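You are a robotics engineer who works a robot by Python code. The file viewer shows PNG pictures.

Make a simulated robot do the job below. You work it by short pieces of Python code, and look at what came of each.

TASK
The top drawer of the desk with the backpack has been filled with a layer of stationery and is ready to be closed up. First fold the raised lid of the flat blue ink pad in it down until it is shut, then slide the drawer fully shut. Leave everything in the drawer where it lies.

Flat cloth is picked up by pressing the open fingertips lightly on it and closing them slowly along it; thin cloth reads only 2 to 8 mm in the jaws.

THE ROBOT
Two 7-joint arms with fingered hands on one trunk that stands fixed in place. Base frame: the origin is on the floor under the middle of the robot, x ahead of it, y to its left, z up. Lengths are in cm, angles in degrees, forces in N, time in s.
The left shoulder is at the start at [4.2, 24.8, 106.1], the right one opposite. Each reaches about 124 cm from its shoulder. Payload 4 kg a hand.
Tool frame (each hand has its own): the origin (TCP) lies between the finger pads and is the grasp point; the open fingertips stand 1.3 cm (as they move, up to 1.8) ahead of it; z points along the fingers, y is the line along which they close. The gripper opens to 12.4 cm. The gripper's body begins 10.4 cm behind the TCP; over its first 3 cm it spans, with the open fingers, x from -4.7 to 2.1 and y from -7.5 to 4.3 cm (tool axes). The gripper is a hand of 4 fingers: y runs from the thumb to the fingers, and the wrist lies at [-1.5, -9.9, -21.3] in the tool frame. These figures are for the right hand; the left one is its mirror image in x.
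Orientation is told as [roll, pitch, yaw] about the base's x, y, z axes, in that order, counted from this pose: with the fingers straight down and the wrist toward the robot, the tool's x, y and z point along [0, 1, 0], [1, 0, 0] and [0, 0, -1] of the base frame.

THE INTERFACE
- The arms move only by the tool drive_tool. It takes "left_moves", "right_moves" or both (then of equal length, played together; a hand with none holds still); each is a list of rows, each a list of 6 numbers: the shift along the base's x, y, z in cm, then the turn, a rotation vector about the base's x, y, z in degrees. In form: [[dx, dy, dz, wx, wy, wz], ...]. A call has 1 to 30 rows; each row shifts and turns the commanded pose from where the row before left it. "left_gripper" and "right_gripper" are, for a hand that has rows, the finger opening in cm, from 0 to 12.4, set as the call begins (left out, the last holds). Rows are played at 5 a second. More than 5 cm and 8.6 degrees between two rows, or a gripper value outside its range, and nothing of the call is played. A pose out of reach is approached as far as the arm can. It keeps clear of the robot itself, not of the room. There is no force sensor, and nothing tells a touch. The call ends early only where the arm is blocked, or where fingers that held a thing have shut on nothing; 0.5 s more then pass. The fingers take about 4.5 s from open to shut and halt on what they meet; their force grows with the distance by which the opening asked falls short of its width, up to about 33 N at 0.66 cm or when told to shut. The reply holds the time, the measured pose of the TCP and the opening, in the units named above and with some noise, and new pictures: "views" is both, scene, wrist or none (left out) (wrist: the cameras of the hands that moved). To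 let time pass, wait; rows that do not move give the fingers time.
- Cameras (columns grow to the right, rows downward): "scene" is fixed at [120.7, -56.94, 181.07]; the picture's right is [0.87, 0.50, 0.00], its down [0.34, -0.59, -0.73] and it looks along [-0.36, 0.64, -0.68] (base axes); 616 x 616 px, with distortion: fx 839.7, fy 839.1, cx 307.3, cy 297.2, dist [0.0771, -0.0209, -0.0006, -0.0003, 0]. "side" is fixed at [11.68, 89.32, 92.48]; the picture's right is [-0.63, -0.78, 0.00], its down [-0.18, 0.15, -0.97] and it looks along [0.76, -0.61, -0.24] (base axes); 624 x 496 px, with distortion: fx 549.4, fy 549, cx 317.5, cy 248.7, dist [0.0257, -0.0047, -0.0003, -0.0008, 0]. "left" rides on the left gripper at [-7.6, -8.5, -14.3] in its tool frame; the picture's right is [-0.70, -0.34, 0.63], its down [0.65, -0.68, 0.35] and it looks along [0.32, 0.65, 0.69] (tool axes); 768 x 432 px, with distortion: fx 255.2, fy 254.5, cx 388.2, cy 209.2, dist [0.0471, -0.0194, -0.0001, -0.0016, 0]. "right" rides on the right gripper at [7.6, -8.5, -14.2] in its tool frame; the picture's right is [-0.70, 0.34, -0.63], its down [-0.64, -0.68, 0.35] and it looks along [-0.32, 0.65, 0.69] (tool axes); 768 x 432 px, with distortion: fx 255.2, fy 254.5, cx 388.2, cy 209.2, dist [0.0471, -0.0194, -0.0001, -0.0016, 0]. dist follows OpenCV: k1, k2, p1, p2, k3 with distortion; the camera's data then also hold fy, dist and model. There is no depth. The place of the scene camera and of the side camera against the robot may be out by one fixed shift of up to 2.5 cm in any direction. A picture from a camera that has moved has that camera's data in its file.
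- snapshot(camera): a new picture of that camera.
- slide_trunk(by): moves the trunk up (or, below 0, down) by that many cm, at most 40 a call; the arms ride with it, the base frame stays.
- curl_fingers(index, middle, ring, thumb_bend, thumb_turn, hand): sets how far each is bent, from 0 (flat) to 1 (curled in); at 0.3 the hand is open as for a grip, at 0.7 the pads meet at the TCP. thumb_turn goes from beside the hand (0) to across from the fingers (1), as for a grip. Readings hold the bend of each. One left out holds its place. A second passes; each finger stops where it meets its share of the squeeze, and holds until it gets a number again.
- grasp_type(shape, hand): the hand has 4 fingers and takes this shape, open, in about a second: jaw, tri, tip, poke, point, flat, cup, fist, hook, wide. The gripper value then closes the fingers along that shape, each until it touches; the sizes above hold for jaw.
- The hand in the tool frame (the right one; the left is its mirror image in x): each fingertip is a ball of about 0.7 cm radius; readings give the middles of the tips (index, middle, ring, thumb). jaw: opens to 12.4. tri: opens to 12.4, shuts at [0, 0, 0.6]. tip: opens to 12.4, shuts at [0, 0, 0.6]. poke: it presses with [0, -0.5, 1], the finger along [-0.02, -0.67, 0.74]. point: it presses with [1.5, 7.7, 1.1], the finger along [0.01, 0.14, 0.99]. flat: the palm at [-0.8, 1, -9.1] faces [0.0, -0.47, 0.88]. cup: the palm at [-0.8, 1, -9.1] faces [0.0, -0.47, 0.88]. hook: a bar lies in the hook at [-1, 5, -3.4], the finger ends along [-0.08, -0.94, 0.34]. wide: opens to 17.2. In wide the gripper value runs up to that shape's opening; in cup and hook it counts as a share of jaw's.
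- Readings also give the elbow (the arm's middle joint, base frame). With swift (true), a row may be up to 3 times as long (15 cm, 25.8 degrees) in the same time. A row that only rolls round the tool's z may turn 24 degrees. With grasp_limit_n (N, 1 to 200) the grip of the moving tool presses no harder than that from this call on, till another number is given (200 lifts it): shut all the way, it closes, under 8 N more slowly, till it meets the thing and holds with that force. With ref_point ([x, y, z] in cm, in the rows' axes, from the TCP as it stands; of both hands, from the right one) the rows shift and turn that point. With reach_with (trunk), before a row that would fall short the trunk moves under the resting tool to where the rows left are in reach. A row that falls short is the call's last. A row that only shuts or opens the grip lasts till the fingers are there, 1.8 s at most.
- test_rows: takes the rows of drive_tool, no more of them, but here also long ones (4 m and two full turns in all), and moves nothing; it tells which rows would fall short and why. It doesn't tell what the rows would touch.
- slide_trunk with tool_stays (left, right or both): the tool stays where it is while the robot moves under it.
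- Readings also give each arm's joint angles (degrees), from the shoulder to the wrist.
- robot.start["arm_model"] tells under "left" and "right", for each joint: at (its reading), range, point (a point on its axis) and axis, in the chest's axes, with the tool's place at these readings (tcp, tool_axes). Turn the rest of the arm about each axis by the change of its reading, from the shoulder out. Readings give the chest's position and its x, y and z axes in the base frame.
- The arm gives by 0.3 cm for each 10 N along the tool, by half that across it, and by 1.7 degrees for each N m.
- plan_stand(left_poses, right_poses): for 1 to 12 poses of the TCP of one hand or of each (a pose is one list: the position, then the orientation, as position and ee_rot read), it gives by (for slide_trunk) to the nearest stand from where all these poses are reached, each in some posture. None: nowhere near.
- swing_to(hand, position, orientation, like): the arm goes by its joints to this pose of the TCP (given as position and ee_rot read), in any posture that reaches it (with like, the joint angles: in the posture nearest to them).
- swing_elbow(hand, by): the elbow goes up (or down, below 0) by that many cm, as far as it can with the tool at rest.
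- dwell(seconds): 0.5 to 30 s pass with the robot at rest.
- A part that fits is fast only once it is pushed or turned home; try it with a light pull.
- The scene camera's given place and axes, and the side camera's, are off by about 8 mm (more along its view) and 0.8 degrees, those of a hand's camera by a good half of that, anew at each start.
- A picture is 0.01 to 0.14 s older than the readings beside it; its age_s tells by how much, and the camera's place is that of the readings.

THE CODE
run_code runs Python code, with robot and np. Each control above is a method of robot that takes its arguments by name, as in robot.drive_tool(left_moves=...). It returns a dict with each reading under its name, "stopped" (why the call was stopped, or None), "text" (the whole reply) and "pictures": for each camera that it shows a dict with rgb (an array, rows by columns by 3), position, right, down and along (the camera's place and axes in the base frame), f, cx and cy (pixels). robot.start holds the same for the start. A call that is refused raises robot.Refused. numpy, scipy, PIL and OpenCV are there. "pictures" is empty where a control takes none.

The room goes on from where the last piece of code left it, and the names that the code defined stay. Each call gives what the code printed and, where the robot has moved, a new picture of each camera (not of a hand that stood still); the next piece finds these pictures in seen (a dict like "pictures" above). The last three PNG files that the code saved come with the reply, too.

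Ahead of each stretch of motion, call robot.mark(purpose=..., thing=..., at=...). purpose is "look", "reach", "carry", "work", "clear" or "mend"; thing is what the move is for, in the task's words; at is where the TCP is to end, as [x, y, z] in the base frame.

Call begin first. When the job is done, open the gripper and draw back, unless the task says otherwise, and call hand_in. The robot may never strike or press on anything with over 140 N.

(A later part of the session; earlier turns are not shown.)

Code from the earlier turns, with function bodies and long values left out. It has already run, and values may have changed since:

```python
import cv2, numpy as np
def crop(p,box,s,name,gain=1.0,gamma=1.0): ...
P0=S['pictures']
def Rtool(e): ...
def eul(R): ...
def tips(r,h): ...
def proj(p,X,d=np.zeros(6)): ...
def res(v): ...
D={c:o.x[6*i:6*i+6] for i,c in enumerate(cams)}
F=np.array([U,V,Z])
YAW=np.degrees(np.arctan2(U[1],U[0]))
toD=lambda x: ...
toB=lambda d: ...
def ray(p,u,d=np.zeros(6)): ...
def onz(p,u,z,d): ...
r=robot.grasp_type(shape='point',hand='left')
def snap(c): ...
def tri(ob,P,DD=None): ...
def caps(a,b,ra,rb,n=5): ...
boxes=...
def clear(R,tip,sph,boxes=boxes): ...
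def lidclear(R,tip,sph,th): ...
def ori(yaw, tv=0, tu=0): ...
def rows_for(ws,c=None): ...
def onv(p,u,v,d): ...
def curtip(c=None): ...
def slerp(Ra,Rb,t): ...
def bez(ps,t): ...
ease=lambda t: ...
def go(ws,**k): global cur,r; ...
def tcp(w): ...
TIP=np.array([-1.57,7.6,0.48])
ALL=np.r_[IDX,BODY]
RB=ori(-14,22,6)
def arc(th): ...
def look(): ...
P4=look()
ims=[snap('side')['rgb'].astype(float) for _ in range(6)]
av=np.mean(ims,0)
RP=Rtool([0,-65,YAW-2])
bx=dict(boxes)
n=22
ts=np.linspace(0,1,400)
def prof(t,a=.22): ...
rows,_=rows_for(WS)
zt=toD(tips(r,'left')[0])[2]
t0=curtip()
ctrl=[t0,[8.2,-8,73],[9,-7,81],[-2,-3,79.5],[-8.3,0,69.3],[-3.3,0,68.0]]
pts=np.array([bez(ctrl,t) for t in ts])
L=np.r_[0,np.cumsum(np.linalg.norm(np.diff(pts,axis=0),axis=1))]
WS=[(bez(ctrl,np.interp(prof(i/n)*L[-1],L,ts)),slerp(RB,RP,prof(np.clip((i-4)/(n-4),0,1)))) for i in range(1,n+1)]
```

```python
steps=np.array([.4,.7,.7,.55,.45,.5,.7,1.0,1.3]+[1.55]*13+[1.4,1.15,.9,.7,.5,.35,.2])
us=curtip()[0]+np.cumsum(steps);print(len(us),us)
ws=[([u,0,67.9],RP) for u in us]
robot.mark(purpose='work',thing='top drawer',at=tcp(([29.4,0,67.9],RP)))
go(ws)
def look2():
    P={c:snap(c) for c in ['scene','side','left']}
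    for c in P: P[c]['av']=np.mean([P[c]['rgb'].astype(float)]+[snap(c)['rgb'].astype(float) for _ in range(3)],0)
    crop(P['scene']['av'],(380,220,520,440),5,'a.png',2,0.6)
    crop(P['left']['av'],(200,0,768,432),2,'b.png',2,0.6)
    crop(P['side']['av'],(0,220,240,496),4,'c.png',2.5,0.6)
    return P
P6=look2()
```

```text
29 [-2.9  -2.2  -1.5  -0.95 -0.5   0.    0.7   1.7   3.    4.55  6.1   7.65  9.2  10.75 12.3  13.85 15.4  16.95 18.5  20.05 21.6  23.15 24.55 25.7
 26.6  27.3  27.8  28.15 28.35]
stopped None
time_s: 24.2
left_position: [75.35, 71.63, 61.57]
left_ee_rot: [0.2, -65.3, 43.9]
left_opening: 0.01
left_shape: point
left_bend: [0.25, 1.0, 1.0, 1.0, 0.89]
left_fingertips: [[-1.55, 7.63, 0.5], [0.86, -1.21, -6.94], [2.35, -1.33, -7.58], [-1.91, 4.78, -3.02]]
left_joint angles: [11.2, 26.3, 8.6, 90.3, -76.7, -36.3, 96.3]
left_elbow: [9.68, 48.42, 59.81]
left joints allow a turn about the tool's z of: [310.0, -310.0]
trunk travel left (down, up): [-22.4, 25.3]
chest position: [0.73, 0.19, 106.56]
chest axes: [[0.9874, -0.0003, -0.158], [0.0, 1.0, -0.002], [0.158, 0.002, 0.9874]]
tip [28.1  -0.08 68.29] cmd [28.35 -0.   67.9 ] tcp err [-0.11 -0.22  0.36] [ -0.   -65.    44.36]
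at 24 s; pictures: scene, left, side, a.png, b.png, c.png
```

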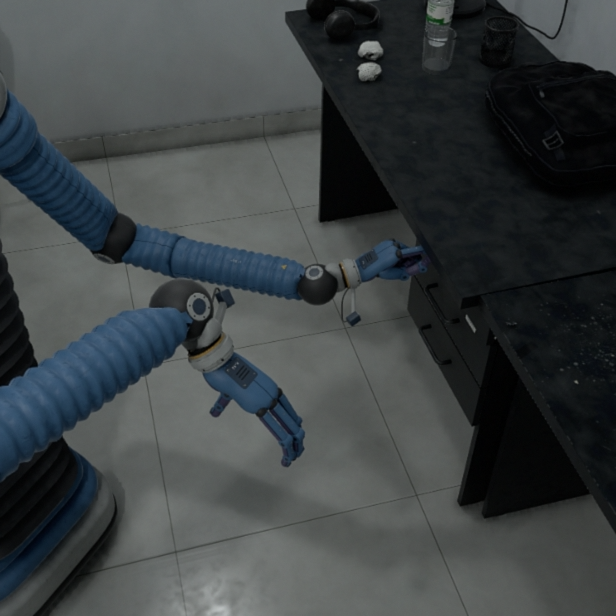

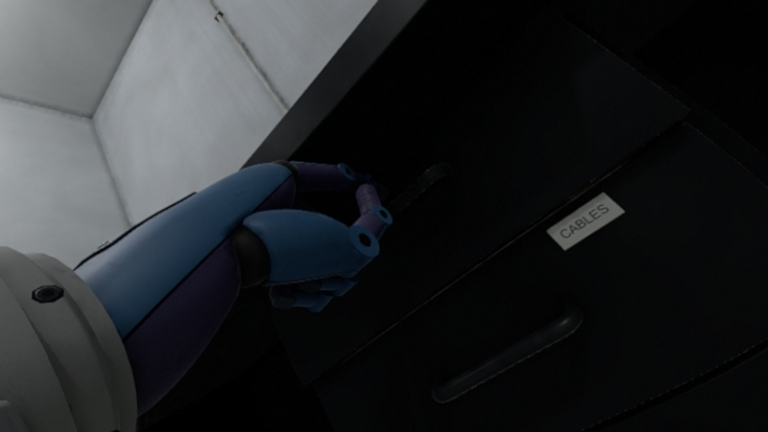

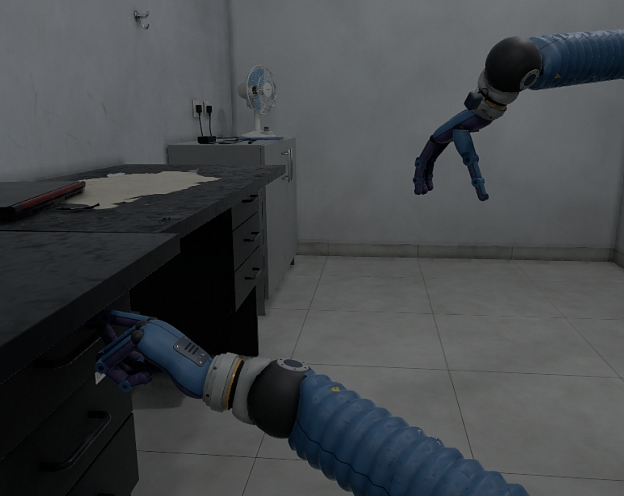

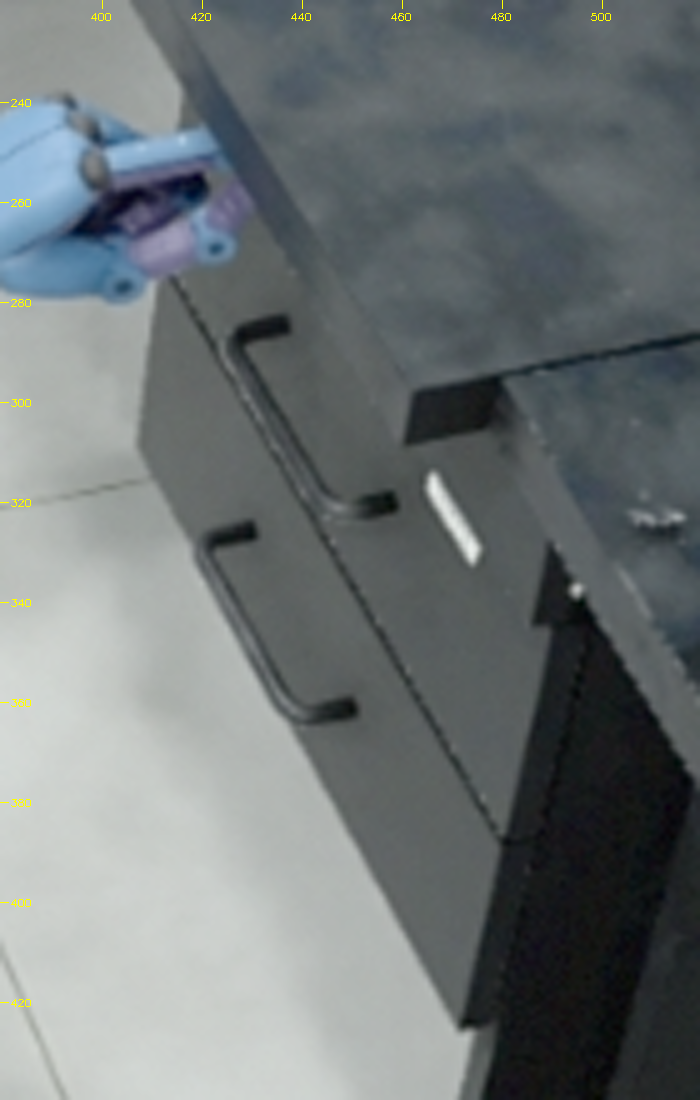

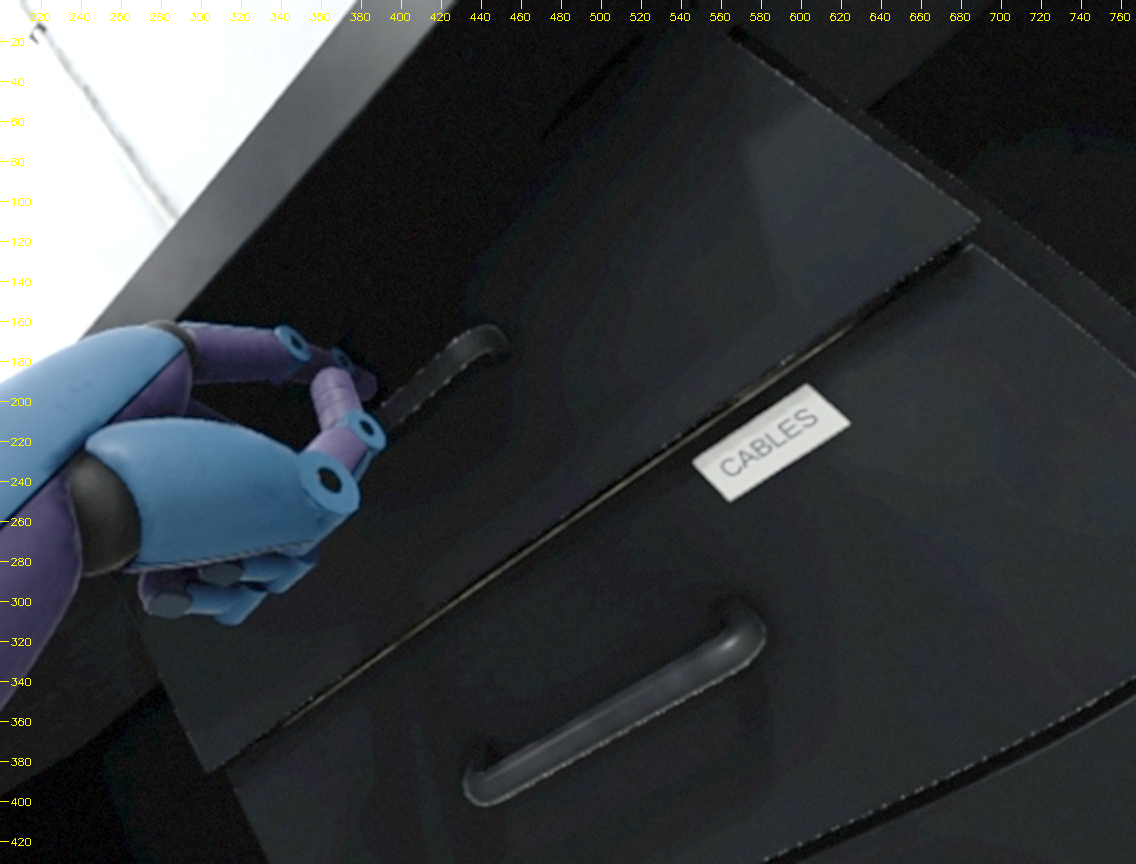

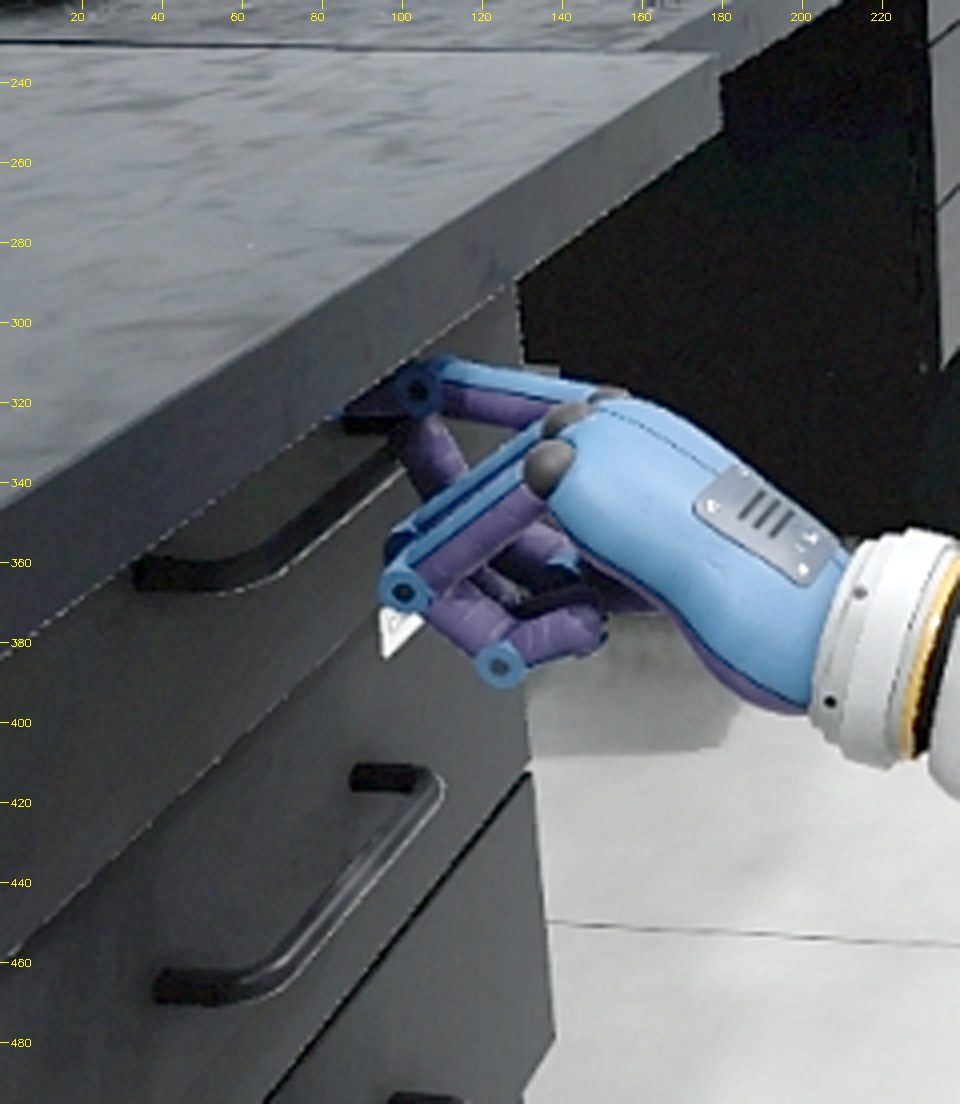

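```python
print(onv(P6['scene'],(485.8,344.3),-19.15,D['scene']))
u0=curtip()[0]
go([([u0+d,0,67.9],RP) for d in (.3,.65,.95,1.2,1.35)])
P7=look2()
```

```text
[ 28.92 -19.15  58.65]
stopped None
time_s: 25.6
left_position: [76.22, 72.4, 61.55]
left_ee_rot: [0.1, -65.8, 43.6]
left_opening: 11.62
left_shape: point
left_bend: [0.25, 1.0, 1.0, 1.0, 0.89]
left_fingertips: [[-1.36, 7.53, 0.53], [0.86, -1.21, -6.94], [2.35, -1.33, -7.58], [-1.91, 4.78, -3.02]]
left_joint angles: [12.3, 26.8, 8.3, 88.4, -78.3, -35.8, 98.3]
left_elbow: [10.46, 48.56, 60.24]
left joints allow a turn about the tool's z of: [310.0, -310.0]
trunk travel left (down, up): [-22.4, 25.3]
chest position: [0.71, 0.16, 106.56]
chest axes: [[0.9875, -0.0003, -0.1579], [0.0, 1.0, -0.0018], [0.1579, 0.0018, 0.9875]]
tip [29.18 -0.   68.2 ] cmd [29.7 -0.  67.9] tcp err [-0.18 -0.43  0.34] [ -0.   -65.    44.36]
at 26 s; pictures: scene, left, side, a.png, b.png, c.png
```

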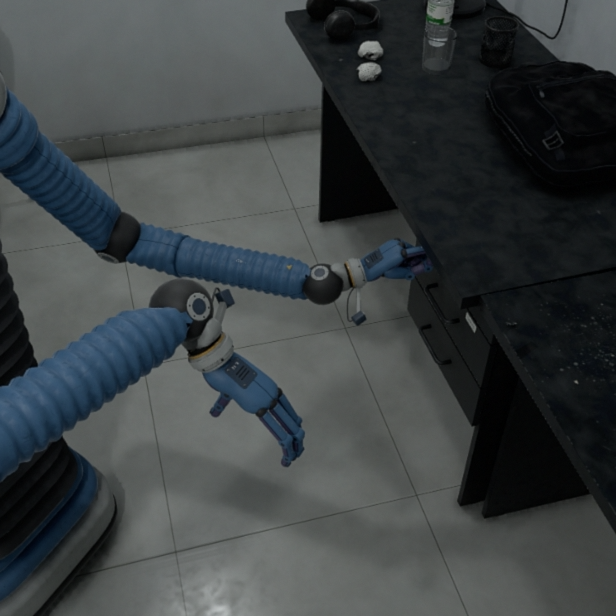

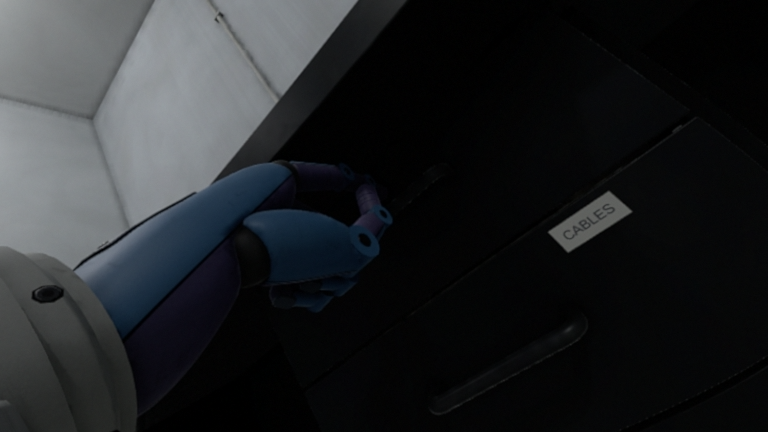

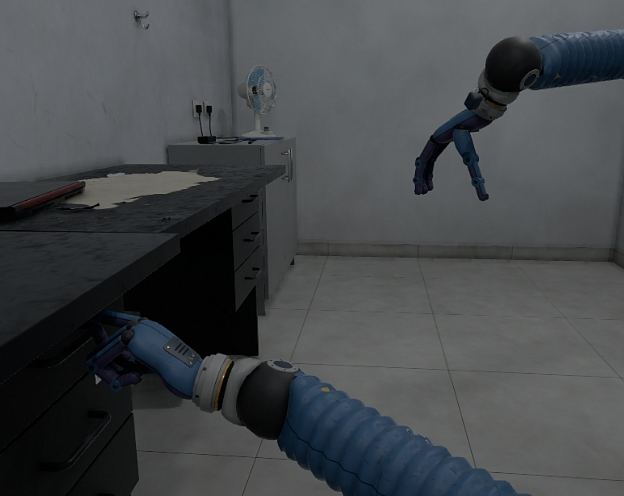

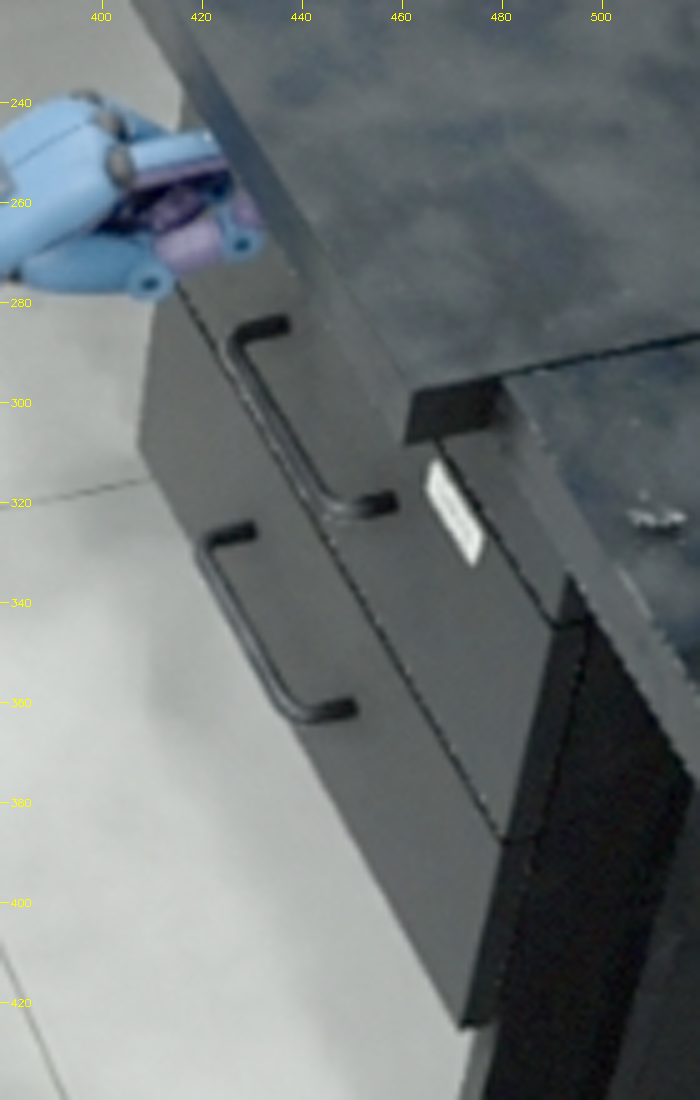

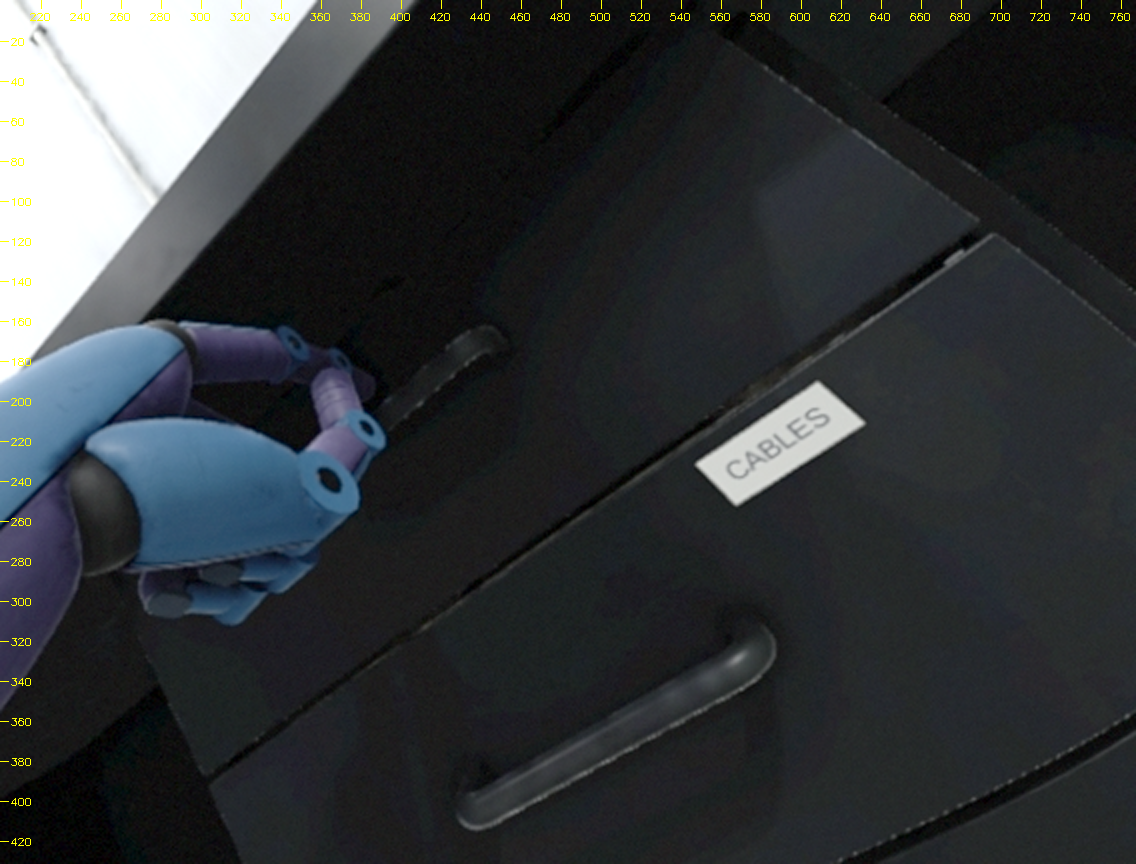

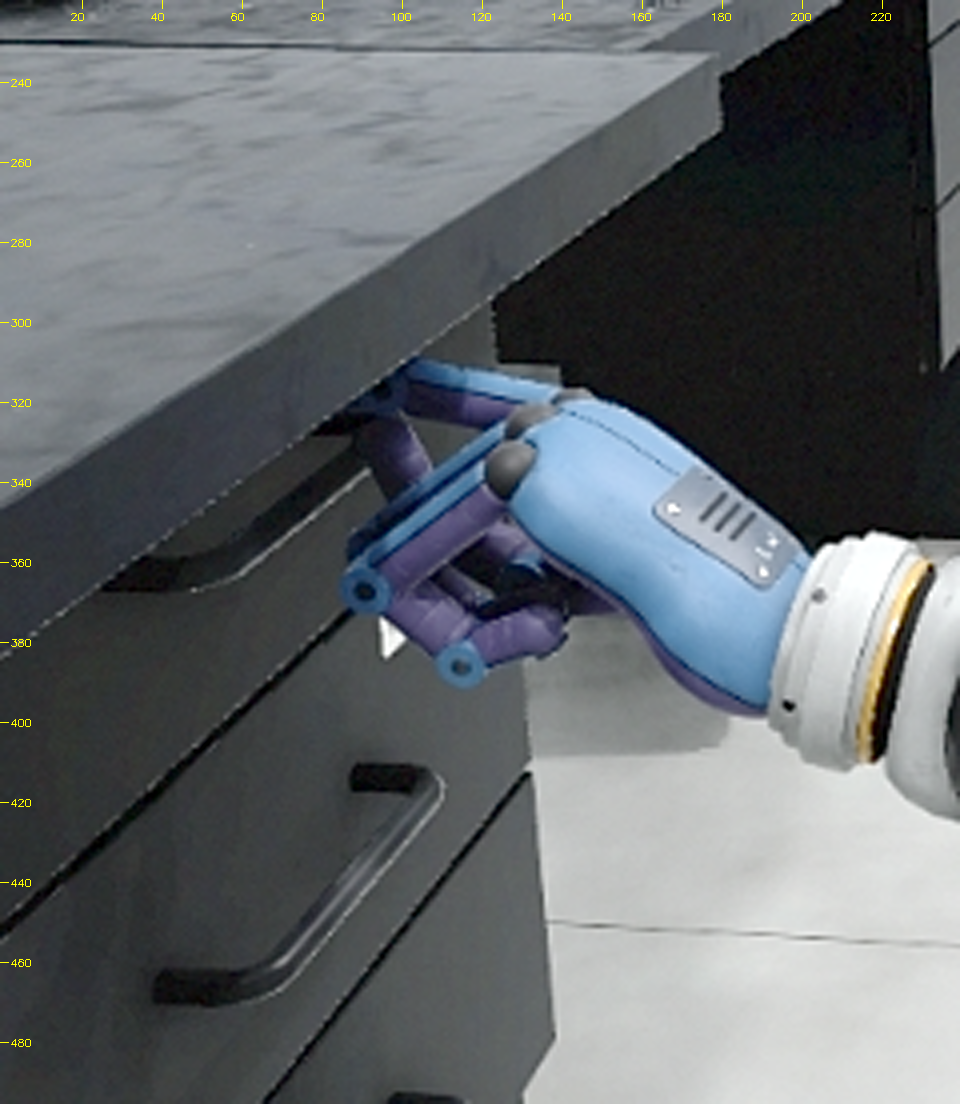

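```python
u0=curtip()[0]
ws=[([u0-23*ease(i/10),0,67.9],RP) for i in range(1,11)]
robot.mark(purpose='clear',thing='top drawer',at=tcp(ws[-1]))
go(ws)
r=robot.grasp_type(shape='jaw',hand='left');print(r['left_opening'],r['stopped'])
P8=look2()
crop(np.concatenate([P7['scene']['av'][290:400,450:520],P8['scene']['av'][290:400,450:520]],1),(0,0,140,110),8,'b.png',2.5,0.6)
```

```text
stopped None
time_s: 28.1
left_position: [60.47, 56.09, 61.41]
left_ee_rot: [0.1, -64.9, 43.9]
left_opening: 0.0
left_shape: point
left_bend: [0.25, 1.0, 1.0, 1.0, 0.89]
left_fingertips: [[-1.44, 7.71, 0.54], [0.86, -1.21, -6.94], [2.35, -1.33, -7.58], [-1.91, 4.78, -3.02]]
left_joint angles: [-6.8, 17.2, 6.6, 114.5, -78.8, -44.5, 88.5]
left_elbow: [-5.79, 40.55, 57.23]
left joints allow a turn about the tool's z of: [250.0, -50.0]
trunk travel left (down, up): [-22.4, 25.3]
chest position: [0.59, 0.08, 106.48]
chest axes: [[0.9874, -0.0002, -0.1581], [0.0, 1.0, -0.0014], [0.1581, 0.0014, 0.9874]]
tip [ 6.7   0.07 68.16] cmd [ 6.7  0.  67.9] tcp err [-0.05 -0.09  0.2 ] [ -0.   -65.    44.36]
11.61 None
at 29 s; pictures: scene, left, side, a.png, c.png, b.png
```

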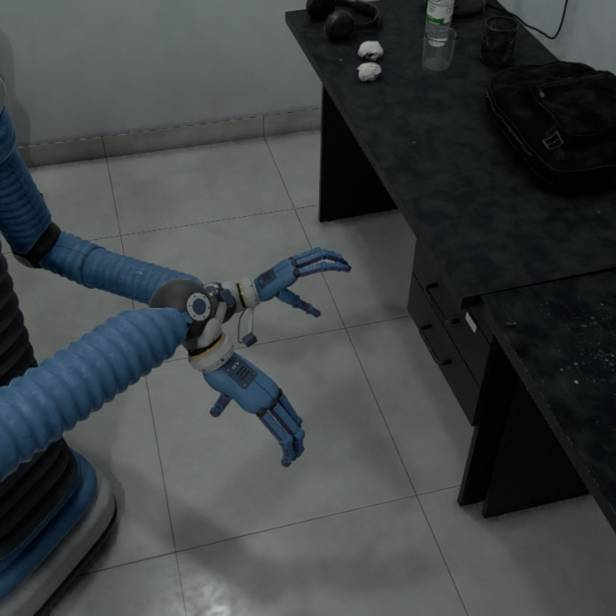

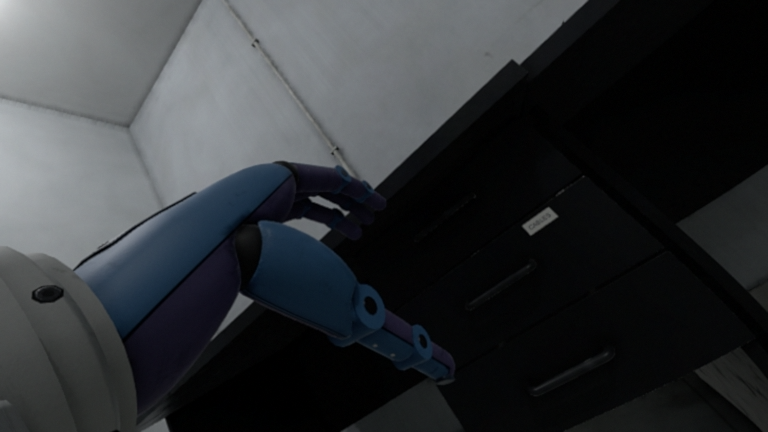

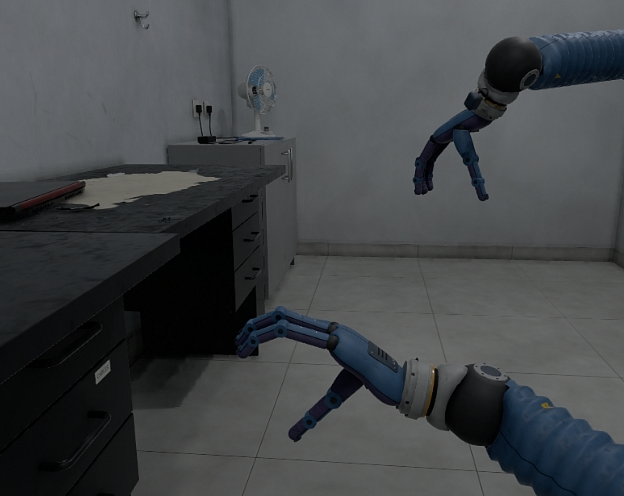

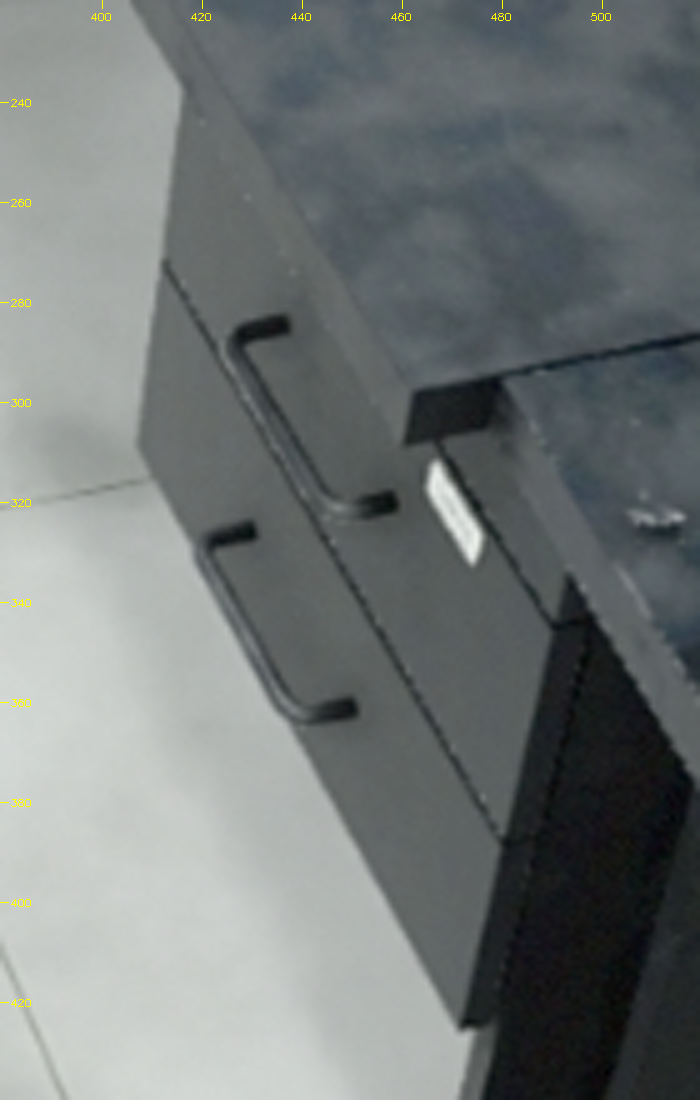

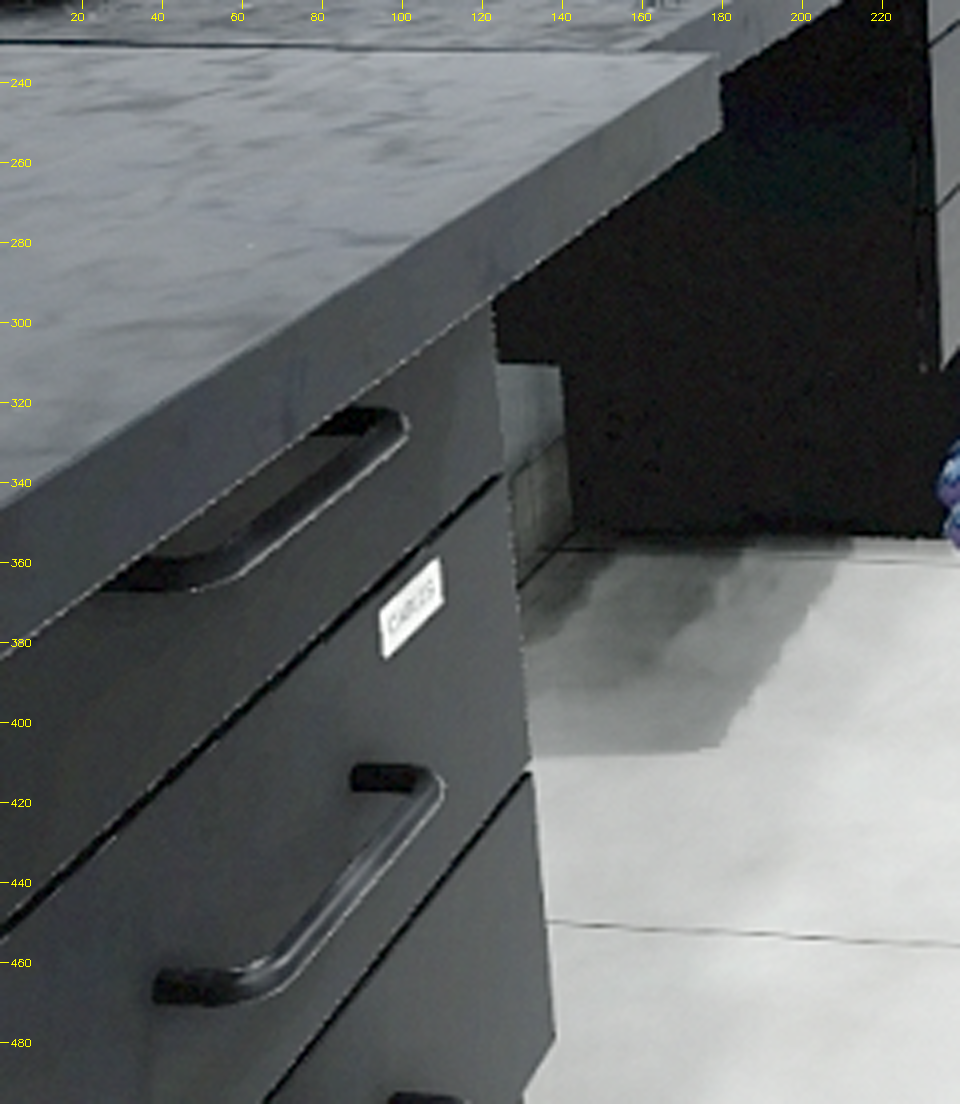

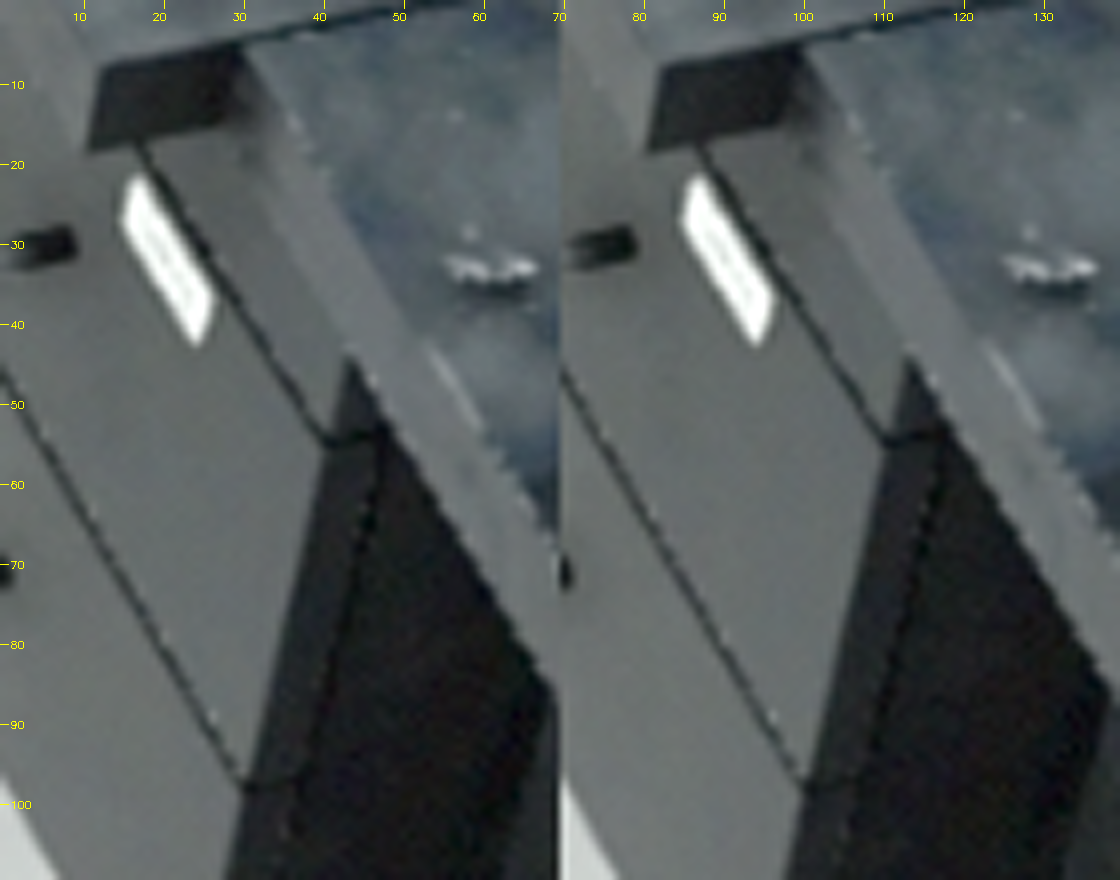

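Request:
hand_in()

```text
Handed in.
```

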